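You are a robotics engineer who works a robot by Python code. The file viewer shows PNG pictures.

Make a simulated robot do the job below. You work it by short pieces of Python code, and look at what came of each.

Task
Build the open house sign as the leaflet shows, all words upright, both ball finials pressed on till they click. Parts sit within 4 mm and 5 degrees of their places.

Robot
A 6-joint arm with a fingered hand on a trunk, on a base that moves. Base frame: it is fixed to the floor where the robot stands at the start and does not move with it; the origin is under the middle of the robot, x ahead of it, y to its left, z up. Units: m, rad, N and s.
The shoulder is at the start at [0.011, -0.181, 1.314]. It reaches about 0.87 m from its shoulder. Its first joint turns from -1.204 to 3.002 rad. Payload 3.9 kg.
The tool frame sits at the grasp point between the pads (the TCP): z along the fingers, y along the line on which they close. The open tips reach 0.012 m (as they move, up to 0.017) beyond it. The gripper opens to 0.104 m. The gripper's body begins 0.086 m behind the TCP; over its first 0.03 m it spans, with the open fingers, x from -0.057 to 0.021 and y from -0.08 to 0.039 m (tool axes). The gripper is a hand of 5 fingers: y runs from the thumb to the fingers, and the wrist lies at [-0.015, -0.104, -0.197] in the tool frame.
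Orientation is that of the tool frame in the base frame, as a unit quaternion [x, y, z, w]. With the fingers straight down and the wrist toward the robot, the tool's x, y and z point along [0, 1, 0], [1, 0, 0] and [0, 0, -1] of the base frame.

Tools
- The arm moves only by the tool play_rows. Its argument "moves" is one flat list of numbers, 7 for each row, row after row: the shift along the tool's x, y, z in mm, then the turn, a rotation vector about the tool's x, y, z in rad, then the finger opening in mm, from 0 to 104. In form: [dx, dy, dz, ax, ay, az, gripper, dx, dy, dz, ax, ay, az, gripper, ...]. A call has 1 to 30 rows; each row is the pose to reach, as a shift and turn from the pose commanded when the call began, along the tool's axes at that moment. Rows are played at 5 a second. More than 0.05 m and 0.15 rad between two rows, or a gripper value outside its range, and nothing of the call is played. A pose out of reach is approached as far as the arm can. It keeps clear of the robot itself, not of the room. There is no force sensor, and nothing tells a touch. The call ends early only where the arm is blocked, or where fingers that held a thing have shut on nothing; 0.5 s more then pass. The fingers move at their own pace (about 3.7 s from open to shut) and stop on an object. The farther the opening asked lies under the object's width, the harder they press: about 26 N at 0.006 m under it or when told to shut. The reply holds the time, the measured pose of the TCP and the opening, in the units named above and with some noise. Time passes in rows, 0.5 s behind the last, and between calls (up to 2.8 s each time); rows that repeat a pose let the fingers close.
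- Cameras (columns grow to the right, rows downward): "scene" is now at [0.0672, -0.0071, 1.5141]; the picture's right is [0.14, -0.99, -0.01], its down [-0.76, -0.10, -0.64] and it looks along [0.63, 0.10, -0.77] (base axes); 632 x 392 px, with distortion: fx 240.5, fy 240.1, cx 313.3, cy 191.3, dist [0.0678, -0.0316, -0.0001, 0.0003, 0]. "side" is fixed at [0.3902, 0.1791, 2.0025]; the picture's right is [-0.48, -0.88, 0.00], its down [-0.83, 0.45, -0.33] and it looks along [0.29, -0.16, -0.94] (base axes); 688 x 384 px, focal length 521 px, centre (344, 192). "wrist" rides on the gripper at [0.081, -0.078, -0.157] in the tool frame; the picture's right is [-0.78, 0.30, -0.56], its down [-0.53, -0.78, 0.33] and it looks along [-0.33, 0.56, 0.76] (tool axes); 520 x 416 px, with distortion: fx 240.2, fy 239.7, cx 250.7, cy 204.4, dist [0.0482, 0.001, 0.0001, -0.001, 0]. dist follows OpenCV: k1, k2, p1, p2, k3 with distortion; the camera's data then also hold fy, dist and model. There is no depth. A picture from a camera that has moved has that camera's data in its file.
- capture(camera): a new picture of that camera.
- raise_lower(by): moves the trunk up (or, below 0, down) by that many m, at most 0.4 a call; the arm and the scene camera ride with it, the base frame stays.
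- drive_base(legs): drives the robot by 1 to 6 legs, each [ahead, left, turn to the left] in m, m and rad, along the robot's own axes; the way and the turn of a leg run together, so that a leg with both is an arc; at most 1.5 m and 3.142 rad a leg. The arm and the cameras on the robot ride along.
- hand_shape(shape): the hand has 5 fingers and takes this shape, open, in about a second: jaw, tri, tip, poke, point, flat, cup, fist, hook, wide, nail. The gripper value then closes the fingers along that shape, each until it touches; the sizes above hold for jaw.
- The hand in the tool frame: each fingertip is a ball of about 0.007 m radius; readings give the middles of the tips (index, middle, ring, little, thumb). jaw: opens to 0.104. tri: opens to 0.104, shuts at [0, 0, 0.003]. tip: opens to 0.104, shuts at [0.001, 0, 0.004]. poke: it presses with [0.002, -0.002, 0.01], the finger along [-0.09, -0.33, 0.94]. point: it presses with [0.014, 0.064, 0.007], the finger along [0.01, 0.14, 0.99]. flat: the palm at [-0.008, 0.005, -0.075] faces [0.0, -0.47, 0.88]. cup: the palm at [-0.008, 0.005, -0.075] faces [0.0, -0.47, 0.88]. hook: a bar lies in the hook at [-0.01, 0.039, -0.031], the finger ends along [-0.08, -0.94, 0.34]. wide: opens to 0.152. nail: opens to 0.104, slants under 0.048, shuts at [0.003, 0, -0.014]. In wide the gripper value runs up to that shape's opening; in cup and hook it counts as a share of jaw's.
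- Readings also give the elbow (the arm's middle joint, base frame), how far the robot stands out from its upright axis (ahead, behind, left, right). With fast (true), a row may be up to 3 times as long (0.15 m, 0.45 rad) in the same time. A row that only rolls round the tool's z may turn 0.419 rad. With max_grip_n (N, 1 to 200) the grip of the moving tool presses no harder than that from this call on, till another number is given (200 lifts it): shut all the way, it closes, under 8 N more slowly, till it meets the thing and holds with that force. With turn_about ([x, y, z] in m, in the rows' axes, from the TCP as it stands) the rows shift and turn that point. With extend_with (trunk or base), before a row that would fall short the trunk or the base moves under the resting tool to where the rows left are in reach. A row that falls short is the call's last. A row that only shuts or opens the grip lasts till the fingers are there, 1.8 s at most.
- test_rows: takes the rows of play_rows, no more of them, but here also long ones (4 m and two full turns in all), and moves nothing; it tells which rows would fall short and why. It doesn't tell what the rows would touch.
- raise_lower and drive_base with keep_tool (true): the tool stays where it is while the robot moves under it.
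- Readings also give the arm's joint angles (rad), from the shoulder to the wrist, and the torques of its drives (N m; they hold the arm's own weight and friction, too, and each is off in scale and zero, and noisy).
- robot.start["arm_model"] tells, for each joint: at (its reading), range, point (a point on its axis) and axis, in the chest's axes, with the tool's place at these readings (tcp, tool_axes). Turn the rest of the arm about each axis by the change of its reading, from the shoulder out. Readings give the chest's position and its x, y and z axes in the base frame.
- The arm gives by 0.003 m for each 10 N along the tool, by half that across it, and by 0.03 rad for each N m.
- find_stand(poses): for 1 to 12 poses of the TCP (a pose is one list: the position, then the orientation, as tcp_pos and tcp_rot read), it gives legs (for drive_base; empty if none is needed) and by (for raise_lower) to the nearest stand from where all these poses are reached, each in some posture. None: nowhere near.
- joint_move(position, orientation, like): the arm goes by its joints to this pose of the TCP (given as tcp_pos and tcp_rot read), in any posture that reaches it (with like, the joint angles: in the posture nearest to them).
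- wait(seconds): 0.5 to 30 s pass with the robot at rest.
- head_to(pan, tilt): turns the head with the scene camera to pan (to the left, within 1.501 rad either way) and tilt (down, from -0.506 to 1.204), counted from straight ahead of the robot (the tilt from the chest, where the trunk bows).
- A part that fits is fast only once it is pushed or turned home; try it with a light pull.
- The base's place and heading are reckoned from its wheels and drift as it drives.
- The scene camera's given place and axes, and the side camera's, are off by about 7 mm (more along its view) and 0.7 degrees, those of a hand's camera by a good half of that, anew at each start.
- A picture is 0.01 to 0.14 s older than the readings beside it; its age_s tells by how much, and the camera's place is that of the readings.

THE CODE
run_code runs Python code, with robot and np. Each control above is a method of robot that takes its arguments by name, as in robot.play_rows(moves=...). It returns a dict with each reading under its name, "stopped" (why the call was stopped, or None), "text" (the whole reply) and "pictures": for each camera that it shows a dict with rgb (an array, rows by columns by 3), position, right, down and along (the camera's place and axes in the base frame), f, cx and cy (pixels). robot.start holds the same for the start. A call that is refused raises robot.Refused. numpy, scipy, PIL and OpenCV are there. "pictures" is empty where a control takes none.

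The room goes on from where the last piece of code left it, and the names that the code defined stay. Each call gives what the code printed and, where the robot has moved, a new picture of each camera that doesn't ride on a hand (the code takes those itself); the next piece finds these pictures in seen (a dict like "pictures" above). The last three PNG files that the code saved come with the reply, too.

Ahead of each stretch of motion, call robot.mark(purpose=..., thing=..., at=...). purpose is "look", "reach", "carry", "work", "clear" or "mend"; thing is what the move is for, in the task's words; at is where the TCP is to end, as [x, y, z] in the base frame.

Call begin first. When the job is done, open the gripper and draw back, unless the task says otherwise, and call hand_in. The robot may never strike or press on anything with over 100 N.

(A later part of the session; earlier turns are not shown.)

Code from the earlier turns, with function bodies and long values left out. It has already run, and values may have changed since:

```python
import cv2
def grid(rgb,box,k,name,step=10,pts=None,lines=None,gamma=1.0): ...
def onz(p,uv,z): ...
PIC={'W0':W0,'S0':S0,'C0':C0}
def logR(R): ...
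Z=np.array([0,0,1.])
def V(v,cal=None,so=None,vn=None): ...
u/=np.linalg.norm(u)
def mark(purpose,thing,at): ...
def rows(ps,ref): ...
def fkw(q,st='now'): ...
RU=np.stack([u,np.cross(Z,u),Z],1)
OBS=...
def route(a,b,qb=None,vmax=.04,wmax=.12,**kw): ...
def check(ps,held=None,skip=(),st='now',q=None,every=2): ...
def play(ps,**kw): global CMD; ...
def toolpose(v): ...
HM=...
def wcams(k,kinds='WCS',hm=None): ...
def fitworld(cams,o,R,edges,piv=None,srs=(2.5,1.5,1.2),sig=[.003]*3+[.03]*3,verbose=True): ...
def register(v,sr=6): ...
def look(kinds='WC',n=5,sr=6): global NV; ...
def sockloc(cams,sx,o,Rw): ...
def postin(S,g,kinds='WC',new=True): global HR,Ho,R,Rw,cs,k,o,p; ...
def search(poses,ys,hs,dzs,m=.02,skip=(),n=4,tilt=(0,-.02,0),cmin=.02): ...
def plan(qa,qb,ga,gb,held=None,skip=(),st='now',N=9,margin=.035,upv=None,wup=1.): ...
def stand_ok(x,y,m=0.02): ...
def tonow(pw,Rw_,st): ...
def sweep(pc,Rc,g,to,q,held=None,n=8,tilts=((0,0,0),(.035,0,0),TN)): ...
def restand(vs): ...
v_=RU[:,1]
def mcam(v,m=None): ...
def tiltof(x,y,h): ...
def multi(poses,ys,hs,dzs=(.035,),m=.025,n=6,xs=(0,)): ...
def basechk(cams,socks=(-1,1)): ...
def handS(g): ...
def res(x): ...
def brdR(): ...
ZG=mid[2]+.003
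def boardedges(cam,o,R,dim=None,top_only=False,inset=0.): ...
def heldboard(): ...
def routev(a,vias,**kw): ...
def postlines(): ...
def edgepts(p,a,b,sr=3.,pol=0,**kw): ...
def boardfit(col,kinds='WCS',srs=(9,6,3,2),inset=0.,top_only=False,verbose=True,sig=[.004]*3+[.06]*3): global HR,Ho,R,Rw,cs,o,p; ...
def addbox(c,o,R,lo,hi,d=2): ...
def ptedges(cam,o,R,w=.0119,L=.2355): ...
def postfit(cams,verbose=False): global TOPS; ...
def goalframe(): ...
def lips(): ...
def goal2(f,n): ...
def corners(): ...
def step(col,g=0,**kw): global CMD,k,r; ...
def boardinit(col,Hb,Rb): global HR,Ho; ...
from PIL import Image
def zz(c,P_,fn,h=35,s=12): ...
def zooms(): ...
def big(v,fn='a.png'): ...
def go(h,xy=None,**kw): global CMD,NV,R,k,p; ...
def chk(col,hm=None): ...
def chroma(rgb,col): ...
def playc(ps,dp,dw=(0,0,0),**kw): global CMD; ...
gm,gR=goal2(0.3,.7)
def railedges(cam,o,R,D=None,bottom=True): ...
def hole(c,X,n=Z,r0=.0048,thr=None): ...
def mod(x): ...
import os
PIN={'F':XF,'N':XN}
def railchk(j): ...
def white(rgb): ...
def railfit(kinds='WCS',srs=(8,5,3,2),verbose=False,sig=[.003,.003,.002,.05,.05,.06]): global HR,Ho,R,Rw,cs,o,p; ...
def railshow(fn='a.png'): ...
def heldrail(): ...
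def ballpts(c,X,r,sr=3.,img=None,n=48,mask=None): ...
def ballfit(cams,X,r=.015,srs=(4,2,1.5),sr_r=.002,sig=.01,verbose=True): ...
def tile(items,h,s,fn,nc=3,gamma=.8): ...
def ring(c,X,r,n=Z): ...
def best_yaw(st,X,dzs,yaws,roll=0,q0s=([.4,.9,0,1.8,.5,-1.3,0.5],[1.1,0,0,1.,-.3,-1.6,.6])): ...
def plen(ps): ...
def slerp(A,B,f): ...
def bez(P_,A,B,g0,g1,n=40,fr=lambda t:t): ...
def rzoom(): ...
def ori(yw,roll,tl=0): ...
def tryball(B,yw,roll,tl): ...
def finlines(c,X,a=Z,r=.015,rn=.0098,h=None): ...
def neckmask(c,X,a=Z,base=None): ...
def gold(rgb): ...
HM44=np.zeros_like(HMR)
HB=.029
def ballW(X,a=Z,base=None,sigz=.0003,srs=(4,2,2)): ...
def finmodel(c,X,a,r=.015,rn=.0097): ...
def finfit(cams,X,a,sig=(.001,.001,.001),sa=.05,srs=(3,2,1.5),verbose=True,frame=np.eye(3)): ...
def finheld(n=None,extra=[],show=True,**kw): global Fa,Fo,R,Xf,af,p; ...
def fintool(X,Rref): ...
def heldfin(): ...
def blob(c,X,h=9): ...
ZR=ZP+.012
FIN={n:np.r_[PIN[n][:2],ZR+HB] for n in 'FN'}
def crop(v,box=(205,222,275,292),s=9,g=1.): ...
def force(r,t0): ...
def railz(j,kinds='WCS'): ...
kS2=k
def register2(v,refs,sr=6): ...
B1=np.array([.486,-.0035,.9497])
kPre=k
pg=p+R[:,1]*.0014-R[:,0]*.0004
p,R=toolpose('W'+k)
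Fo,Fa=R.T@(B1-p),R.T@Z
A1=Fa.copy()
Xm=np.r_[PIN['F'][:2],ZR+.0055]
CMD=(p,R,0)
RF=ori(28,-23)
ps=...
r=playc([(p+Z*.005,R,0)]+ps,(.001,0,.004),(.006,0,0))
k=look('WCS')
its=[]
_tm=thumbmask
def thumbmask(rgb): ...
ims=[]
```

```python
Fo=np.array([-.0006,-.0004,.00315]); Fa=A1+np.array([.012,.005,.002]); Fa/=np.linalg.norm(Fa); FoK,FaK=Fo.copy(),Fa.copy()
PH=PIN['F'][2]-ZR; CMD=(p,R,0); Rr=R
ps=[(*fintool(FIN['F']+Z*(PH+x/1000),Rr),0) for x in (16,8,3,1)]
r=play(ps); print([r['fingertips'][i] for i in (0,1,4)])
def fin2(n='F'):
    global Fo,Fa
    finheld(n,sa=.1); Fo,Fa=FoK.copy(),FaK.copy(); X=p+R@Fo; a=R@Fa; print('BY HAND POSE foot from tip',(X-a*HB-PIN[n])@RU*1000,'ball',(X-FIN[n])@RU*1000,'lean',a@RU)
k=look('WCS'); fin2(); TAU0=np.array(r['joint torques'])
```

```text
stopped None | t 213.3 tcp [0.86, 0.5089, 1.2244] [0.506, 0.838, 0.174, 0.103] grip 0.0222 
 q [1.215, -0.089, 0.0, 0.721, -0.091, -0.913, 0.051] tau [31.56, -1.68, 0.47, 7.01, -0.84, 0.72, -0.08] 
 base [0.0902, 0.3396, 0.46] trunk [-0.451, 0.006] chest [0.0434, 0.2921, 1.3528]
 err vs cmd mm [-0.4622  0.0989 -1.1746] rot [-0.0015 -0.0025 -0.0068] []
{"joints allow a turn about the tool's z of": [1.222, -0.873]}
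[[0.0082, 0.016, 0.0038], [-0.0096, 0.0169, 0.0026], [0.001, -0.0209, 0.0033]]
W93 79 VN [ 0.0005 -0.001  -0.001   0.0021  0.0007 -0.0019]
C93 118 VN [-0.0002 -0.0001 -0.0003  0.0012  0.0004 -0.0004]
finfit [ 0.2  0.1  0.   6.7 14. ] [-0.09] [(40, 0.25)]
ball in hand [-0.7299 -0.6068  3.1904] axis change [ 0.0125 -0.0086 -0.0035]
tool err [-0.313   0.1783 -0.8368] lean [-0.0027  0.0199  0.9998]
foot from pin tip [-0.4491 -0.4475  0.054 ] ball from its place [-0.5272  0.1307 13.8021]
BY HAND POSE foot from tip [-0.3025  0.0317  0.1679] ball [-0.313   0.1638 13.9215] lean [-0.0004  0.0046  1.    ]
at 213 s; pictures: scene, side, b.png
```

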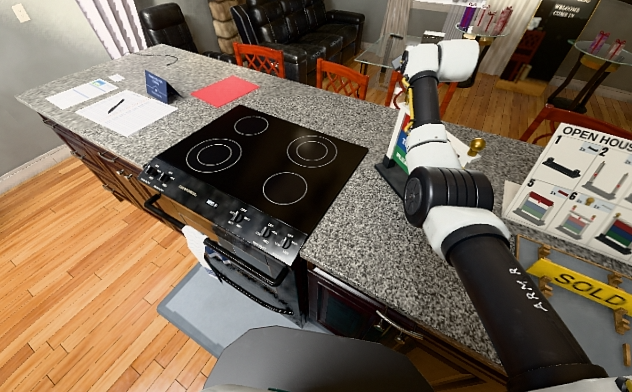

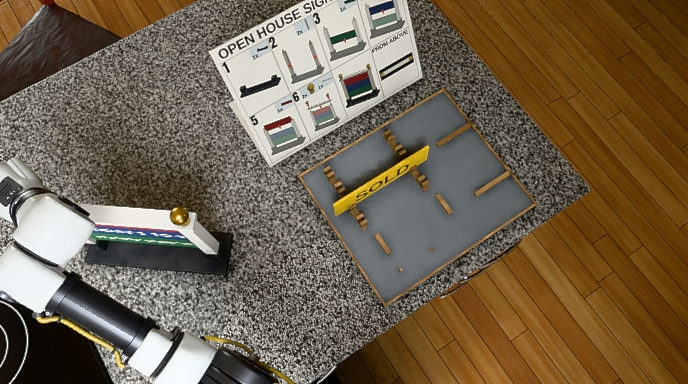

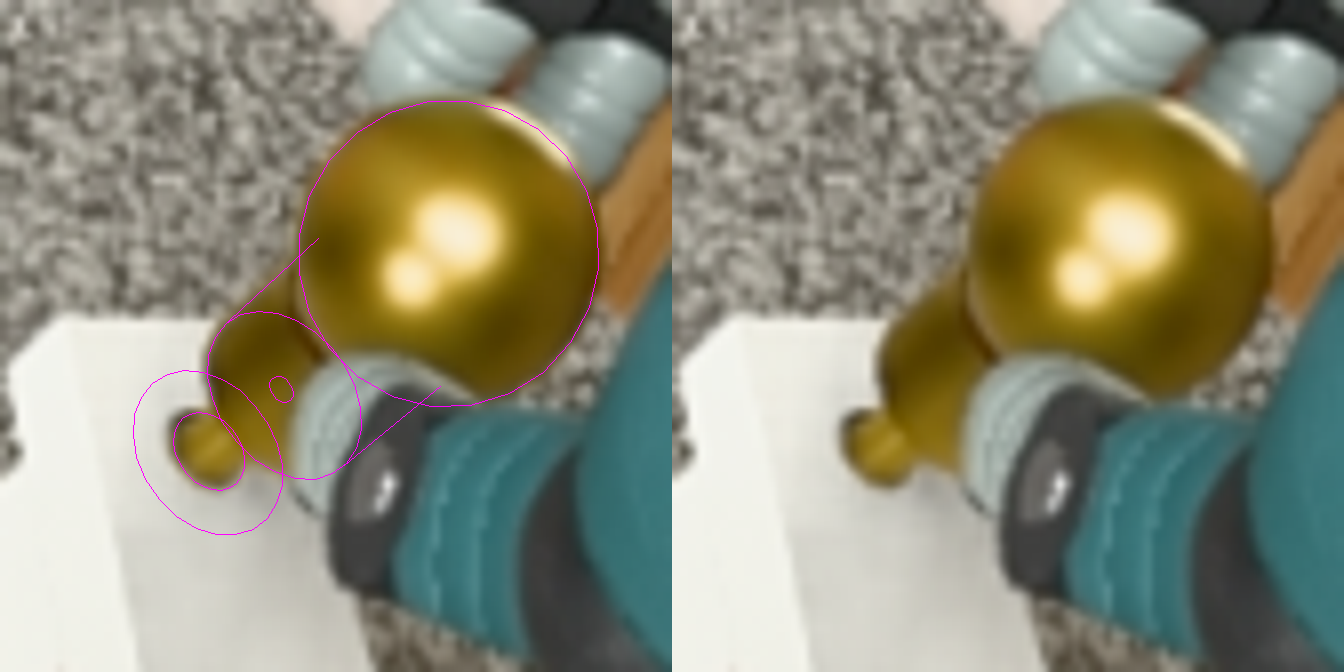

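```python
CMD=(p,R,0); Rp=R; ph=FIN['F']-R@Fo
ps=[(ph+Z*(PH+x/1000),Rp,0) for x in (-2,-5,-8.5)]
r=play(ps); print([r['fingertips'][i] for i in (0,1,4)])
k=look('WCS'); fin2(); force(r,TAU0)
```

```text
stopped None | t 214.4 tcp [0.8609, 0.5104, 1.2178] [0.505, 0.839, 0.176, 0.102] grip 0.0218 
 q [1.206, -0.089, 0.0, 0.716, -0.093, -0.894, 0.052] tau [30.43, -1.37, 0.5, 6.51, -0.7, 0.65, -0.12] 
 base [0.0902, 0.3396, 0.46] trunk [-0.451, 0.006] chest [0.0434, 0.2922, 1.3528]
 err vs cmd mm [0.4474 1.5898 1.7293] rot [ 0.0046  0.001  -0.0022] []
{"joints allow a turn about the tool's z of": [1.222, -0.873]}
[[0.0082, 0.016, 0.0038], [-0.0096, 0.0169, 0.0026], [0.0002, -0.0211, 0.0021]]
W94 77 VN [ 0.0007 -0.0004 -0.0017  0.0019  0.0009  0.0008]
C94 117 VN [-0.0002 -0.0001 -0.0003  0.0011  0.0004 -0.0003]
finfit [ 0.2  0.2  0.  19.3  6.3] [-0.08] [(41, 0.21)]
ball in hand [-0.6927 -0.661   3.2324] axis change [0.02   0.003  0.0016]
tool err [0.35   0.2396 1.5071] lean [0.0092 0.0217 0.9997]
foot from pin tip [-0.1348 -0.3792 -7.1623] ball from its place [0.131  0.2508 6.5835]
BY HAND POSE foot from tip [ 0.4501  0.0705 -6.9898] ball [0.3566 0.235  6.7635] lean [-0.0032  0.0057  1.    ]
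force on hand (u,v,z) [-1.1  0.5  1.4] if upright only 1.0
at 214 s; pictures: scene, side, b.png
```

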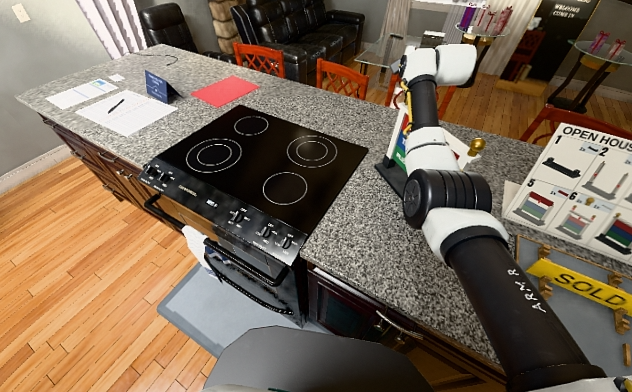

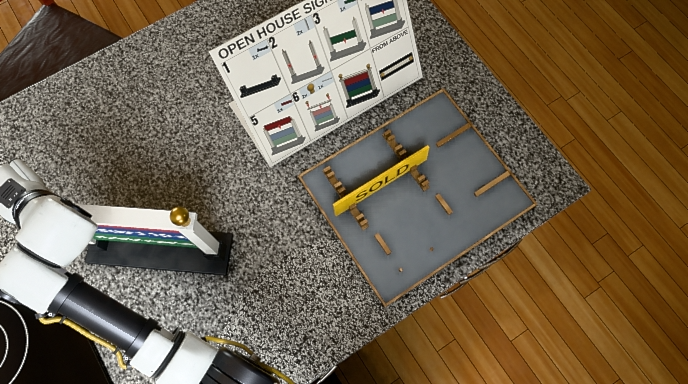

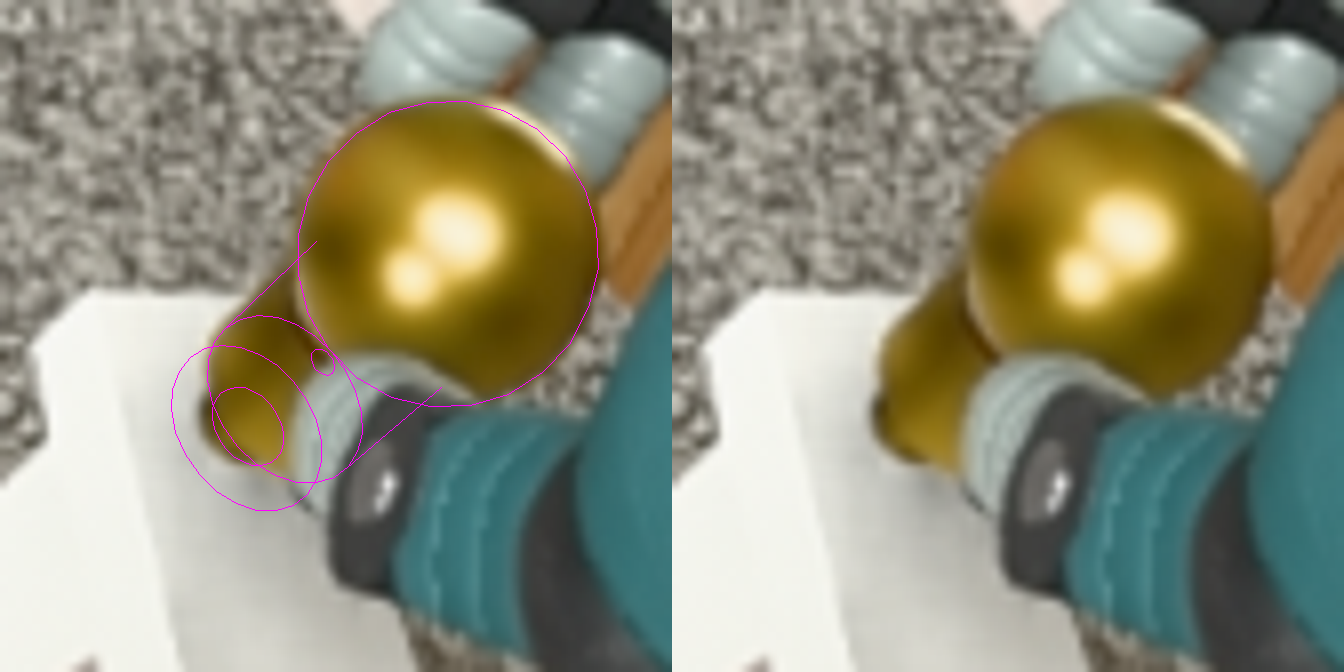

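```python
TAU0=(TAU0+np.array(r['joint torques']))/2
mark('work','ball finial',ph)
ps=[(ph+Z*x/1000,Rp,0) for x in (3.5,1,-2,-5.5,-9,-12.5,-15.5)]
r=play(ps,max_grip_n=26); print([r['fingertips'][i] for i in (0,1,4)])
k=look('WCS'); fin2(); force(r,TAU0); railz(k); kPress=k
```

```text
stopped None | t 216.1 tcp [0.8612, 0.5103, 1.2076] [0.504, 0.837, 0.185, 0.104] grip 0.018 
 q [1.182, -0.087, 0.0, 0.721, -0.086, -0.857, 0.051] tau [19.88, -1.33, 0.49, 2.24, -0.35, -0.45, -0.38] 
 base [0.0902, 0.3397, 0.46] trunk [-0.451, 0.006] chest [0.0387, 0.2912, 1.3529]
 err vs cmd mm [ 0.7382  1.4906 12.2829] rot [ 0.0182 -0.0122 -0.0014] []
{"joints allow a turn about the tool's z of": [1.222, -0.873]}
[[0.009, 0.0153, 0.0035], [-0.0086, 0.0157, 0.003], [-0.0001, -0.0195, 0.0024]]
W95 69 VN [-0.0001  0.0003 -0.0011 -0.0003 -0.0006  0.    ]
C95 117 VN [-0.0001  0.0001 -0.0002  0.0013  0.0003 -0.0003]
finfit [-0.  -0.8  0.  28.5 28.1] [-0.19] [(41, 0.15)]
ball in hand [-0.8145  0.2158  2.749 ] axis change [ 0.0383 -0.0109 -0.0035]
tool err [ 1.039   0.9929 13.0181] lean [-0.016   0.0474  0.9987]
foot from pin tip [  1.8158  -0.7725 -15.5645] ball from its place [ 1.3532  0.6022 -1.8469]
BY HAND POSE foot from tip [  1.8013   0.7428 -16.2105] ball [ 1.11    0.9814 -2.4658] lean [-0.0238  0.0082  0.9997]
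force on hand (u,v,z) [-5.1  4.3 11.6] if upright only 9.0
rail ends moved [array([ 1.5,  1.3, -1.1]), array([1.5, 0.6, 0.5])]
at 216 s; pictures: scene, side, b.png
```

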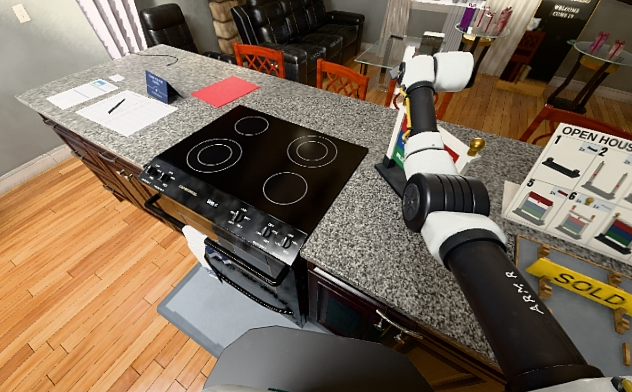

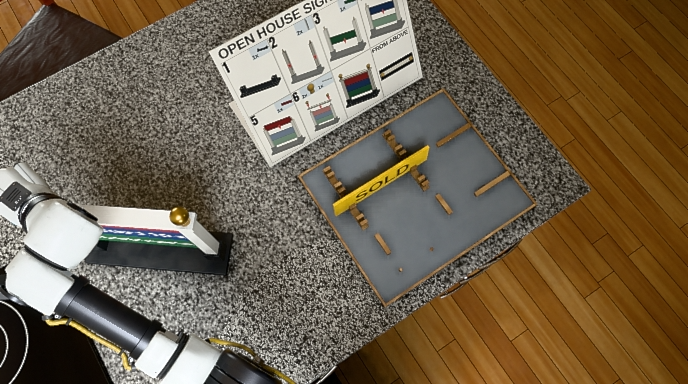

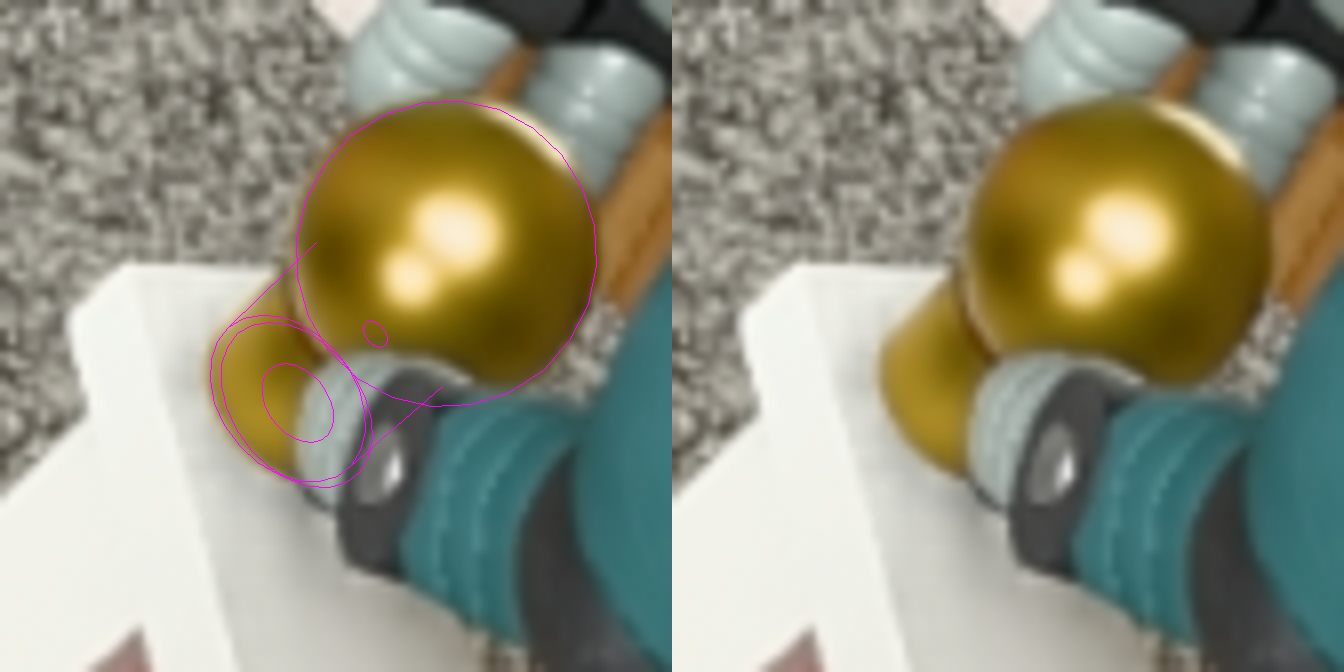

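```python
r=play([(ph+Z*x/1000,Rp,0) for x in (-19,-22)])
k=look('WCS'); fin2(); force(r,TAU0); railz(k); kPress=k
r=play([(ph+Z*x/1000,Rp,0) for x in (-15,-8,-2,2,4.5)],max_grip_n=12); print([r['fingertips'][i] for i in (0,1,4)])
k=look('WCS'); fin2(); force(r,TAU0); railz(k)
Image.fromarray(np.hstack([crop('W'+j,(40,215,280,416),3) for j in (kPress,k)])).save('a.png')
```

```text
stopped None | t 216.9 tcp [0.862, 0.5101, 1.2077] [0.503, 0.836, 0.189, 0.11] grip 0.0182 
 q [1.182, -0.087, 0.0, 0.71, -0.089, -0.836, 0.051] tau [17.08, -1.38, 0.47, 1.6, -0.06, -0.7, -0.36] 
 base [0.0902, 0.3396, 0.46] trunk [-0.451, 0.006] chest [0.0395, 0.293, 1.3518]
 err vs cmd mm [ 1.5378  1.2888 18.8822] rot [ 0.019  -0.0269 -0.002 ] []
{"joints allow a turn about the tool's z of": [1.222, -0.873]}
W96 68 VN [ 0.0001 -0.0005 -0.0014  0.001   0.0015 -0.0016]
C96 118 VN [-0.0002  0.0001 -0.0003  0.0013  0.0004 -0.0004]
finfit [-0.3 -1.3  0.  30.7 19.3] [-0.12] [(41, 0.14)]
ball in hand [-0.6917  0.7403  2.5549] axis change [ 0.0362 -0.0027 -0.0002]
tool err [ 1.8592  0.4052 19.0657] lean [-0.0169  0.0495  0.9986]
foot from pin tip [  3.0855  -1.5183 -15.596 ] ball from its place [ 2.5951 -0.0817 -1.8818]
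BY HAND POSE foot from tip [  2.8702  -0.1055 -16.6414] ball [ 1.9542  0.3694 -2.9059] lean [-0.0316  0.0164  0.9994]
force on hand (u,v,z) [-6.1  3.8 13.4] if upright only 10.7
rail ends moved [array([ 1.8,  1.1, -0.6]), array([1.8, 0.5, 0.3])]
stopped None | t 218.4 tcp [0.8619, 0.5096, 1.2115] [0.503, 0.841, 0.175, 0.101] grip 0.0187 
 q [1.199, -0.086, 0.0, 0.717, -0.082, -0.892, 0.044] tau [36.22, -1.73, 0.38, 8.17, -0.91, 1.28, 0.06] 
 base [0.0903, 0.3396, 0.46] trunk [-0.451, 0.006] chest [0.0427, 0.2917, 1.3529]
 err vs cmd mm [ 1.4401  0.7885 -3.8178] rot [0.0028 0.0034 0.0033] []
{"joints allow a turn about the tool's z of": [1.222, -0.873]}
[[0.0093, 0.0151, 0.0035], [-0.0089, 0.015, 0.0034], [0.001, -0.0204, 0.0024]]
W97 70 VN [-0.0003  0.0014 -0.0009  0.0006  0.0004  0.0001]
C97 115 VN [-0.     -0.0002 -0.0002  0.001   0.0003 -0.0003]
finfit [ 0.3  1.6  0.   8.4 38.8] [-0.24] [(42, 0.12)]
ball in hand [-0.4238 -1.8259  3.9359] axis change [ 0.0257 -0.0281 -0.011 ]
tool err [ 0.4353 -0.544  -2.5776] lean [-0.0169  0.039   0.9991]
foot from pin tip [  0.1363  -1.0411 -13.0928] ball from its place [-0.3537  0.0908  0.6349]
BY HAND POSE foot from tip [  0.5044  -0.6006 -11.8326] ball [ 0.4435 -0.5354  1.9211] lean [-0.0021  0.0022  1.    ]
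force on hand (u,v,z) [ 0.2 -0.8 -4. ] if upright only -3.7
rail ends moved [array([0. , 0.8, 1.4]), array([0. , 0.6, 0.6])]
at 219 s; pictures: scene, side, b.png, a.png
```

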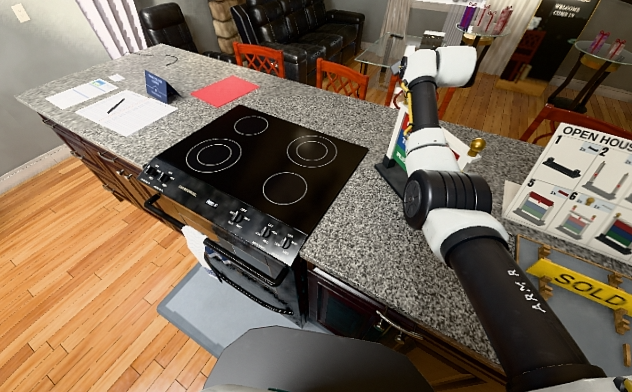

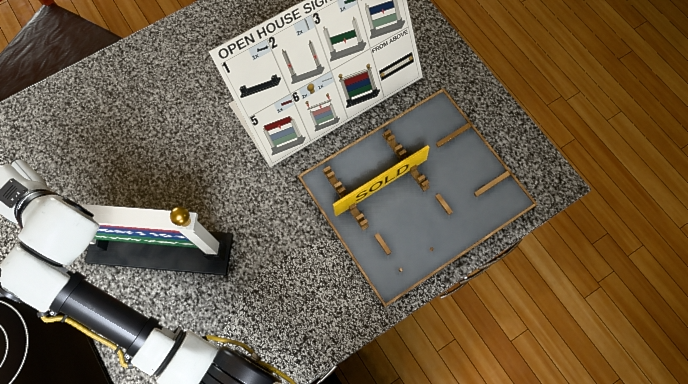

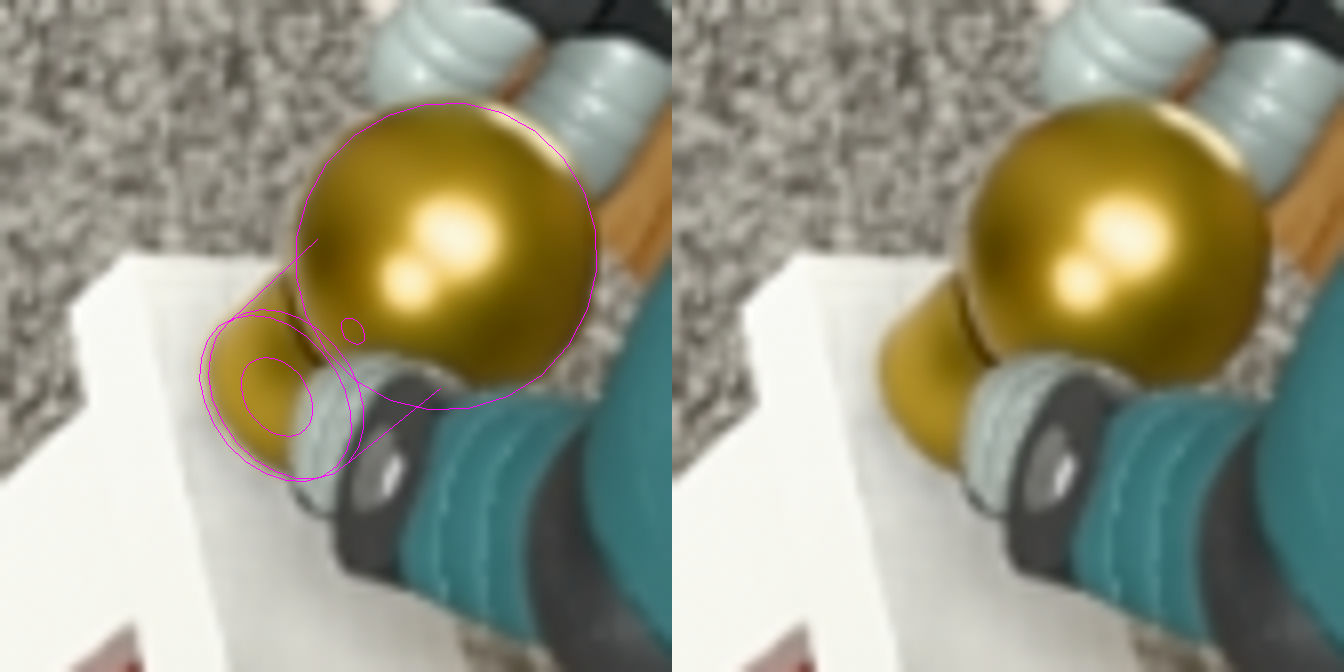

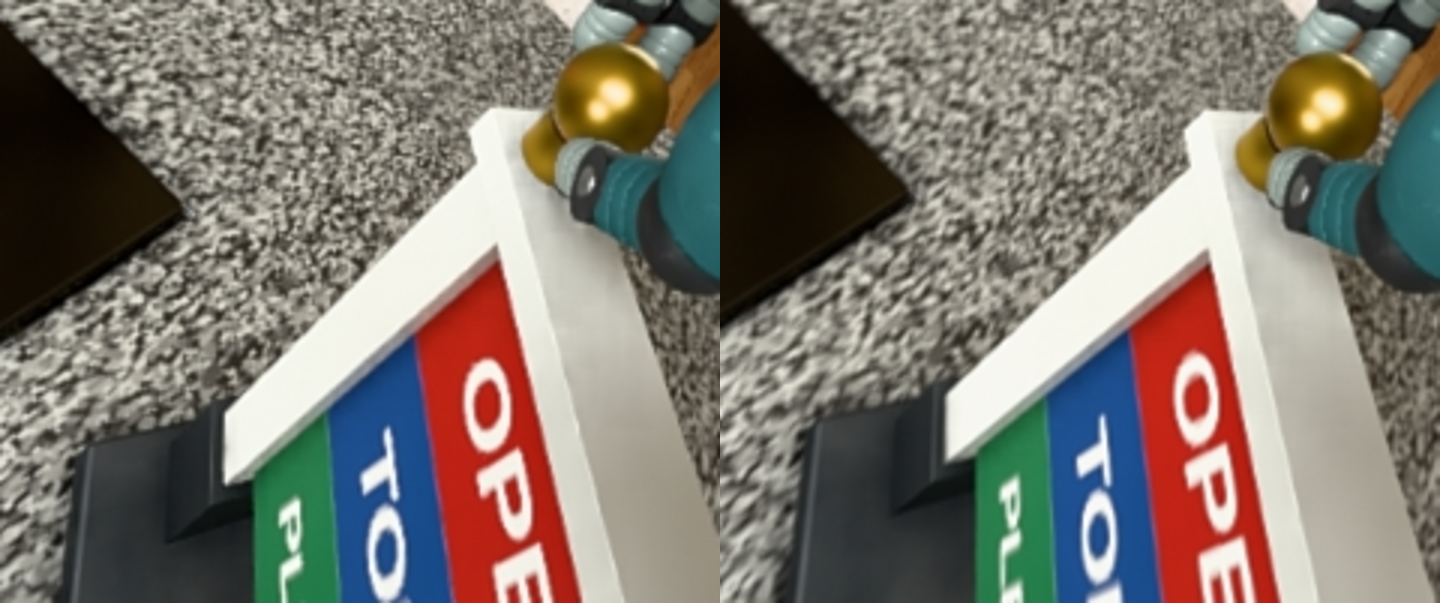

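```python
r=play([(ph+Z*x/1000,Rp,0) for x in (0,-5,-9)])
k=look('WCS'); force(r,TAU0); railz(k)
ap=-Rp[:,2]*.5+Z*.5; ap/=np.linalg.norm(ap); p0=ph-Z*.002
endp=np.array([.62,.22,1.26]); endR=ori(10,-23)
mark('clear','ball finial',p0+ap*.04)
r=play([(p0,Rp,0),(p0,Rp,44),(p0+ap*.007,Rp,44),(p0+ap*.022,Rp,46),(p0+ap*.042,Rp,48)])
k=look('WCS'); kF=k; railz(k); big('W'+k)
p,R=toolpose('W'+k); CMD=(p,R,48); c=V('W'+k)
tile([(c,FIN['F']-Z*.012,finlines(c,FIN['F'])),(c,FIN['F']-Z*.012,None)],36,9,'b.png',nc=2)
OBS['finF']=(FIN['F']-Z*.007,RU,np.array([.015,.015,.022])); OBS.pop('pinF')
endp=np.array([.66,.12,1.24]); endR=ori(0,-23)
ps=route(CMD,(endp,endR,70),qb=[.6,.4,0,2.0,-.2,-1.6,.4],N=12,margin=.06); print(len(ps),plen(ps)); q=check(ps,every=1); print(robot.test_rows(moves=rows(ps,CMD))['text'])
```

```text
stopped None | t 219.5 tcp [0.8605, 0.5101, 1.2097] [0.503, 0.839, 0.181, 0.104] grip 0.0188 
 q [1.189, -0.087, 0.0, 0.719, -0.086, -0.873, 0.045] tau [28.31, -1.01, 0.41, 5.29, -0.47, 0.38, -0.13] 
 base [0.0902, 0.3397, 0.46] trunk [-0.451, 0.006] chest [0.0404, 0.2929, 1.3528]
 err vs cmd mm [0.0396 1.2919 7.8835] rot [ 0.0106 -0.0081  0.0015] []
{"joints allow a turn about the tool's z of": [1.222, -0.873]}
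W98 70 VN [-0.0005 -0.0007 -0.0005 -0.0008 -0.     -0.0001]
C98 115 VN [-0.0001 -0.0001 -0.0002  0.0012  0.0003 -0.0004]
force on hand (u,v,z) [-2.2  0.8  3.6] if upright only 2.8
rail ends moved [array([ 0.7,  1.6, -0.6]), array([0.7, 0.6, 0.2])]
stopped None | t 221.7 tcp [0.8529, 0.5051, 1.2538] [0.502, 0.839, 0.18, 0.106] grip 0.0473 
 q [1.218, -0.089, 0.0, 0.81, -0.08, -0.991, 0.037] tau [31.32, -0.93, 0.38, 6.19, -0.64, 0.78, -0.17] 
 base [0.0902, 0.3396, 0.46] trunk [-0.451, 0.006] chest [0.0408, 0.293, 1.3527]
 err vs cmd mm [-0.0509  0.3366  3.8586] rot [ 0.0067 -0.0108  0.0023] []
{"joints allow a turn about the tool's z of": [1.222, -0.873]}
W99 85 VN [-0.0005 -0.0013 -0.0014  0.0001 -0.     -0.0001]
C99 115 VN [-0.0003 -0.     -0.0004  0.0012  0.0004 -0.0005]
rail ends moved [array([ 1. , -0.9, -0.7]), array([1. , 0.4, 0.5])]
Traceback (most recent call last):
  File "code184", line 12, in <module>
    ps=route(CMD,(endp,endR,70),qb=[.6,.4,0,2.0,-.2,-1.6,.4],N=12,margin=.06); print(len(ps),plen(ps)); q=check(ps,every=1); print(robot.test_rows(moves=rows(ps,CMD))['text'])
  File "code19", line 42, in route
    qb,e2,_=ik(b[0],b[1],st,qb); assert e<2e-3 and e2<2e-3,(e,e2)
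                                        ^^^^^^^^^^^^^^^^^^
AssertionError: (np.float64(4.338798454234877e-06), np.float64(0.06038451324291439))
at 222 s; pictures: scene, side, a.png, b.png
```

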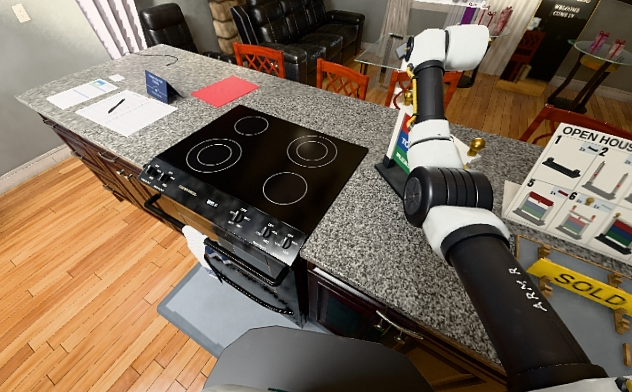

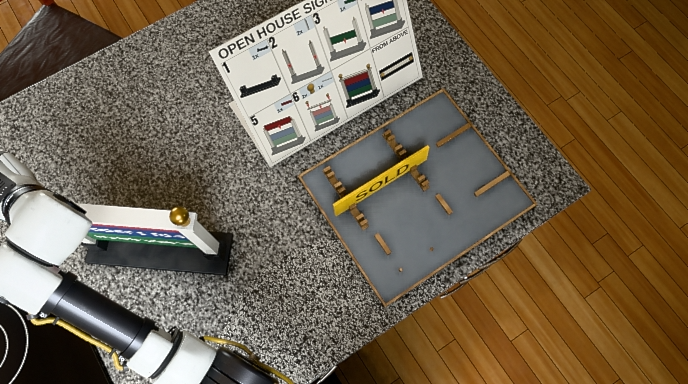

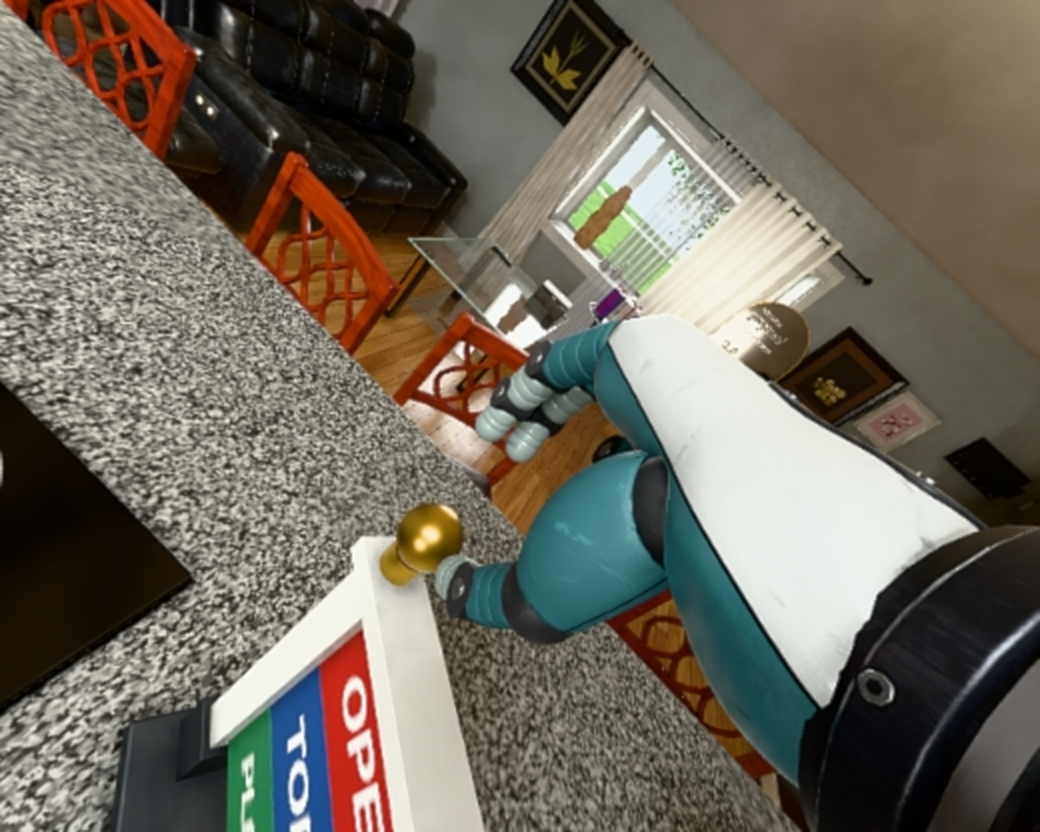

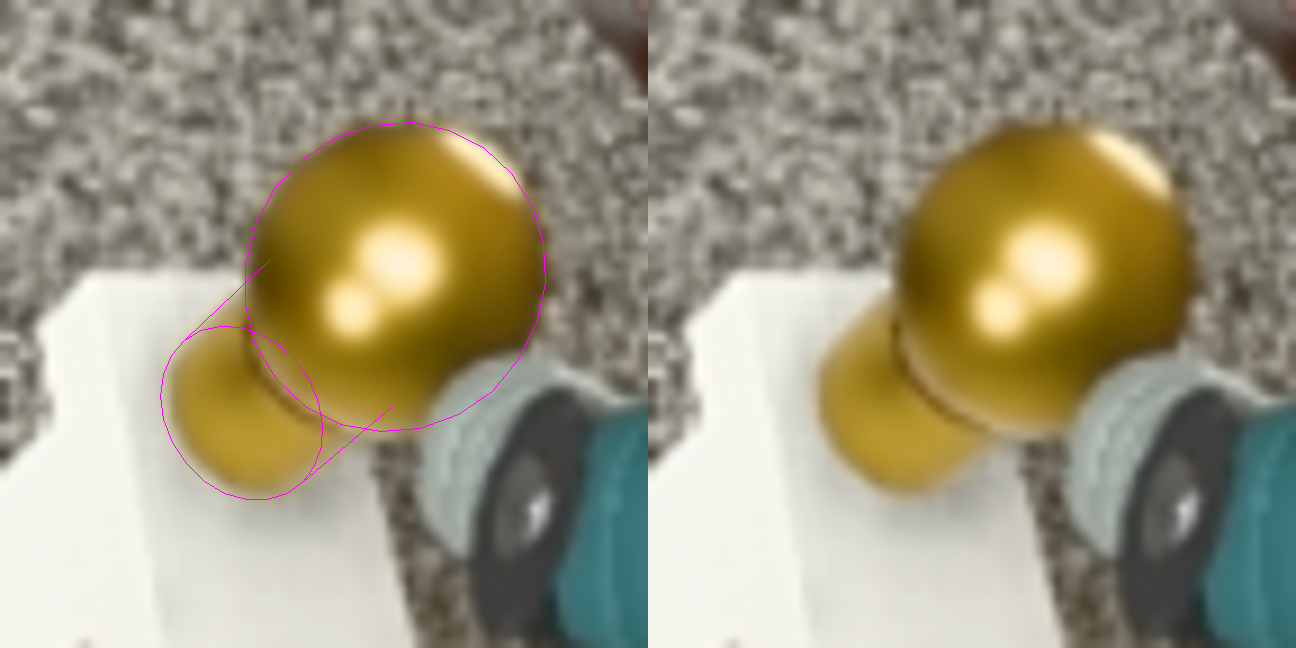

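```python
qe=np.array([.3,.42,0,2.1,-.25,-1.45,.3]); endp,endR=fkw(qe,'now'); print(endp)
ps=route(CMD,(endp,endR,70),qb=qe,N=12,margin=.06); print(len(ps),plen(ps)); q=check(ps,every=1)
t_=robot.test_rows(moves=rows(ps,CMD))['text']; print(t_)
```

```text
[0.7073 0.162  1.1782]
13 0.43603530038701444
0 [0.858 0.495 1.258] [ 1.17 -0.07  0.94 -0.08 -1.05  0.03] err 0.0000 clear 0.027 finF 4
1 [0.859 0.466 1.267] [ 1.13 -0.04  1.05 -0.07 -1.1   0.03] err 0.0000 clear 0.050 finF 0
2 [0.858 0.428 1.274] [ 1.08  0.01  1.17 -0.05 -1.15  0.03] err 0.0000 clear 0.071 finF 0
3 [0.856 0.39  1.278] [ 1.03  0.07  1.29 -0.04 -1.2   0.03] err 0.0000 clear 0.080 srail 4
4 [0.85  0.353 1.279] [ 0.97  0.12  1.4  -0.03 -1.24  0.03] err 0.0000 clear 0.083 finN 7
5 [0.842 0.315 1.276] [ 0.91  0.18  1.5  -0.03 -1.27  0.03] err 0.0000 clear 0.067 finN 7
6 [0.831 0.279 1.27 ] [ 0.84  0.24  1.6  -0.03 -1.31  0.04] err 0.0000 clear 0.062 finN 7
7 [0.815 0.246 1.26 ] [ 0.76  0.3   1.7  -0.05 -1.34  0.06] err 0.0000 clear 0.059 finN 7
8 [0.793 0.219 1.244] [ 0.66  0.34  1.81 -0.09 -1.37  0.1 ] err 0.0000 clear 0.060 finN 10
9 [0.768 0.198 1.224] [ 0.55  0.37  1.91 -0.13 -1.4   0.16] err 0.0000 clear 0.065 finN 10
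10 [0.741 0.181 1.204] [ 0.44  0.4   2.   -0.19 -1.42  0.22] err 0.0000 clear 0.073 finN 11
11 [0.718 0.168 1.187] [ 0.35  0.41  2.07 -0.23 -1.44  0.27] err 0.0000 clear 0.080 finN 11
12 [0.707 0.162 1.178] [ 0.3   0.42  2.1  -0.25 -1.45  0.3 ] err 0.0000 clear 0.086 finN 11
every row is in reach
fingertips at the last pose, as now bent (base frame): [[0.732, 0.169, 1.189], [0.732, 0.153, 1.194], [0.669, 0.148, 1.231], [0.665, 0.138, 1.239], [0.676, 0.155, 1.163]]
at 222 s; pictures: scene, side
```

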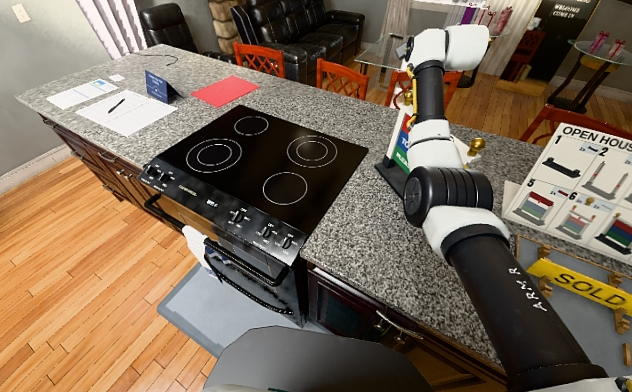

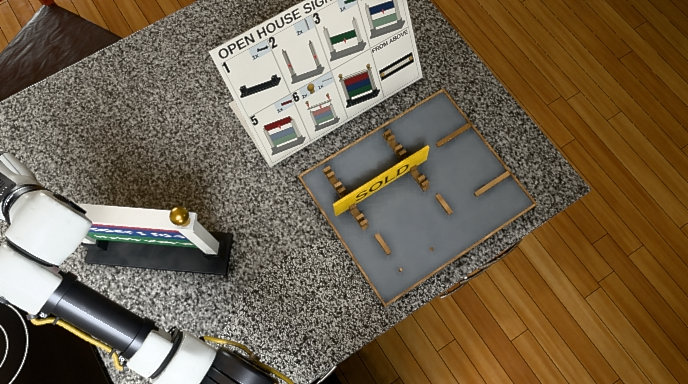

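```python
qe=np.array([.1,.6,0,2.15,-.25,-1.5,.55]); endp,endR=fkw(qe,'now'); print(endp)
ps=route(CMD,(endp,endR,100),qb=qe,N=12,margin=.065); print(len(ps),plen(ps)); q=check(ps)
t_=robot.test_rows(moves=rows(ps,CMD))['text']; assert t_.startswith('every'),t_
mark('clear','open house sign',endp)
r=play(ps,max_grip_n=200)
k=look('WCS',n=8); big('W'+k)
grid(PIC['C'+k]['rgb'],(360,80,500,240),6,'b.png',step=0); grid(PIC['S'+k]['rgb'],(0,180,250,290),5,'c.png',step=0)
```

```text
[0.6782 0.1062 1.1413]
15 0.5096674927314316
0 [0.859 0.495 1.256] [ 1.17 -0.07  0.93 -0.07 -1.05  0.04] err 0.0000 clear 0.025 finF 4
2 [0.865 0.428 1.268] [ 1.08  0.03  1.14 -0.04 -1.12  0.08] err 0.0000 clear 0.066 srail 4
4 [0.863 0.352 1.268] [ 0.98  0.14  1.34 -0.   -1.19  0.12] err 0.0000 clear 0.079 srail 4
6 [0.849 0.278 1.257] [ 0.85  0.27  1.52  0.01 -1.24  0.16] err 0.0000 clear 0.064 finN 7
8 [0.815 0.215 1.232] [ 0.67  0.38  1.72 -0.02 -1.31  0.24] err 0.0000 clear 0.064 finN 10
10 [0.766 0.167 1.199] [ 0.46  0.47  1.91 -0.1  -1.38  0.35] err 0.0000 clear 0.086 finN 11
12 [0.712 0.128 1.163] [ 0.24  0.55  2.07 -0.19 -1.46  0.48] err 0.0000 clear 0.110 finN 11
14 [0.678 0.106 1.141] [ 0.1   0.6   2.15 -0.25 -1.5   0.55] err 0.0000 clear 0.134 finN 14
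stopped None | t 225.2 tcp [0.6735, 0.0984, 1.1439] [0.721, 0.643, 0.044, 0.256] grip 0.0963 
 q [0.131, 0.571, 0.0, 2.131, -0.257, -1.506, 0.524] tau [12.63, 8.02, 0.48, 4.87, -0.94, 0.45, -0.08] 
 base [0.0902, 0.3396, 0.46] trunk [-0.451, 0.006] chest [0.0413, 0.2902, 1.3506]
 err vs cmd mm [-2.0637 -3.1626  1.2537] rot [ 0.013  -0.0005 -0.0037] []
{"joints allow a turn about the tool's z of": [1.396, 0.0]}
W100 108 VN [ 0.0005 -0.0009 -0.0024  0.0017 -0.0001 -0.0003]
C100 186 VN [-0.0001  0.0002 -0.0006  0.0014  0.0003 -0.0003]
at 225 s; pictures: scene, side, a.png, b.png, c.png
```

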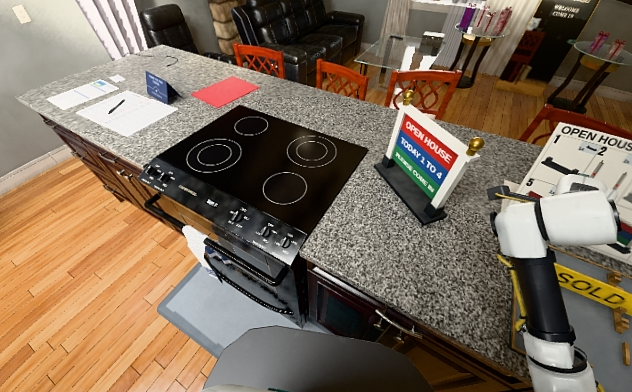

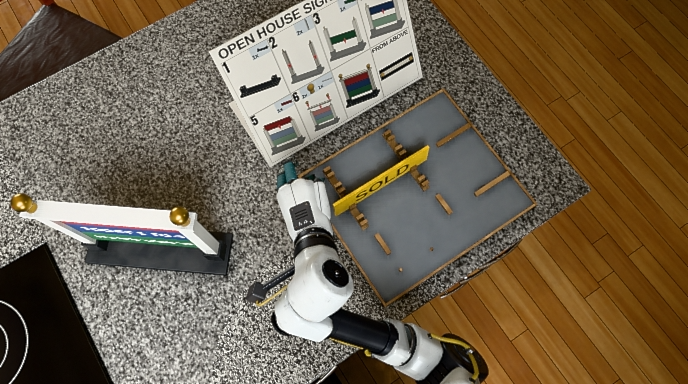

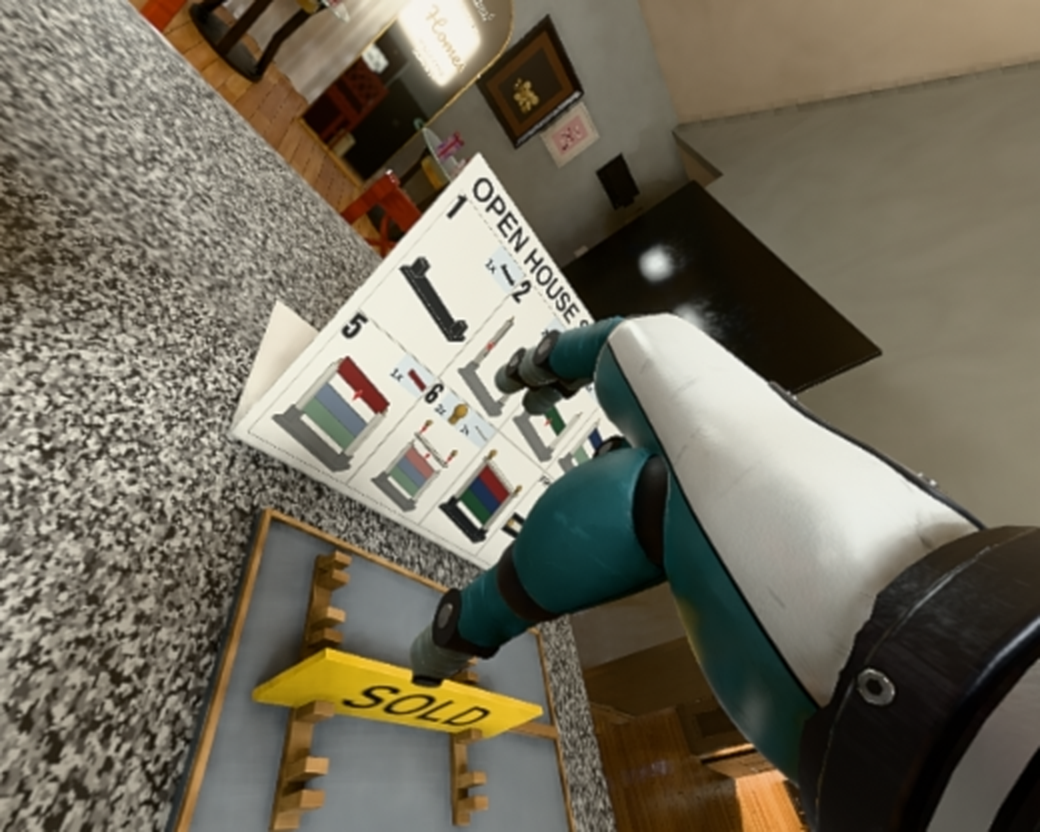

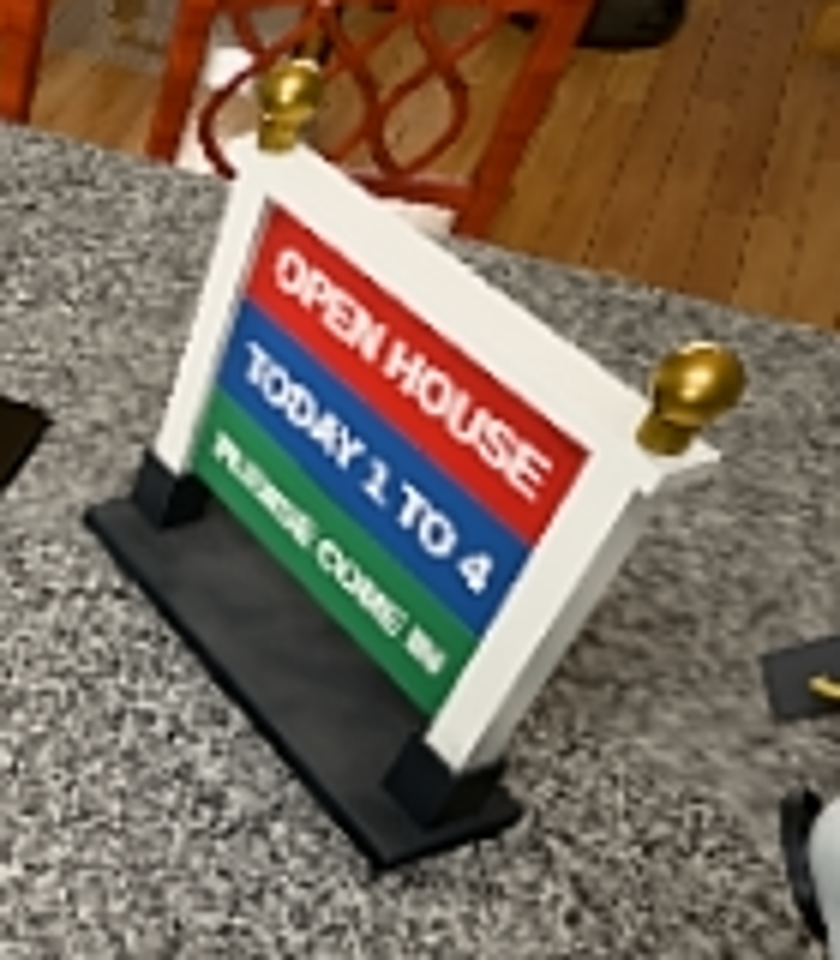

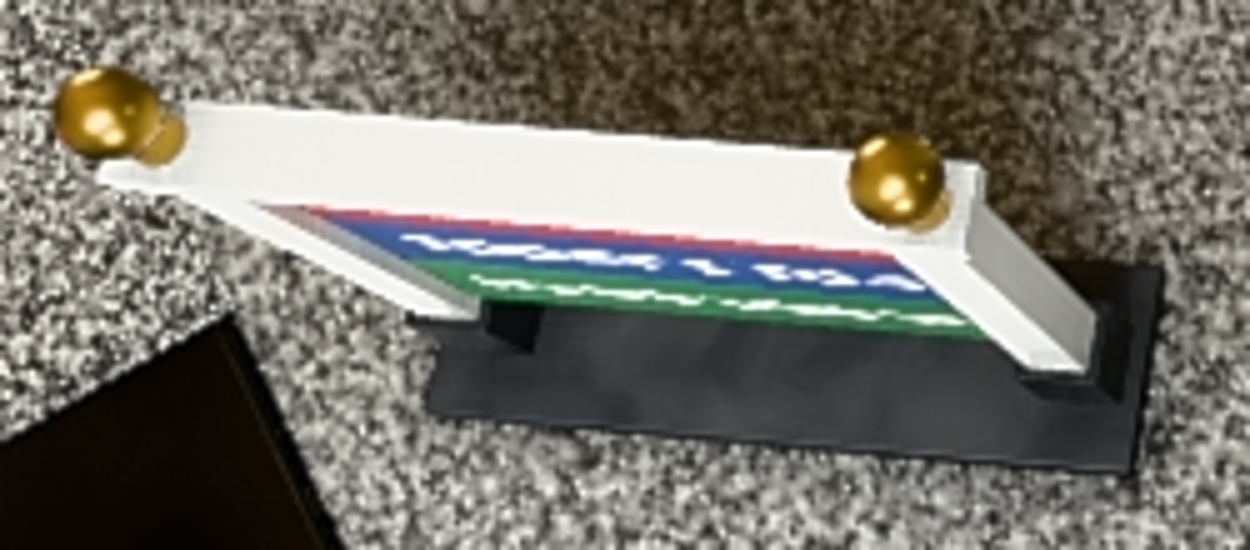

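```python
railz(k,'CS')
for n,w in (('N','W88'),('F','W'+kF)):
    cams=[V('C'+k),V('S'+k),mcam(w,HM44|thumbmask(PIC[w]['rgb'])&~_tm(PIC[w]['rgb']))]
    X,a=finfit(cams,FIN[n],Z,sig=(.003,.003,.003),sa=.1,verbose=False); print(n,'ball off',np.round((X-FIN[n])@RU*1000,1),'lean deg',round(np.degrees(np.arccos(a[2])),1))
for col,z in (('gr',.06),('blue',.12)):
    cs=wcams(k,'CS',HM); b_=np.r_[gm[:2],ZG+z]
    for c in cs: c['img']=chroma(c['rgb'],col)
    og,Rgw=fitworld(cs,b_,gR,lambda c,o,R:boardedges(c,o,R,inset=.015)[1::2],piv=b_-Z*.06,srs=(2,1.5),sig=[.001,.003,.004]+[.005,.03,.03],verbose=False)
    print(col,np.round((og-b_)@gR*1000,1),np.round(np.degrees(logR(Rgw@gR.T)@gR),2))
try: basechk([V('S'+k),V('C'+k)],socks=())
except Exception as e: print(e)
Image.fromarray(np.vstack([PIC['S0']['rgb'],PIC['S'+k]['rgb']]).astype(np.uint8)).resize((1032,1152),Image.LANCZOS).save('a.png')
```

```text
rail ends moved [array([ 2.3, -0.7, -1. ]), array([ 2.3,  0.3, -0.2])]
N ball off [-0.1  0.4 -0.3] lean deg 0.5
F ball off [ 0.1 -0.2 -0.4] lean deg 2.2
gr [1.6 1.6 1.3] [-0.09 -0.07  0.35]
blue [0.2 0.6 1.7] [-0.2  -0.15  0.22]
base moved [-0.2229 -0.0078] -0.00040627797557837495
at 225 s; pictures: a.png
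```

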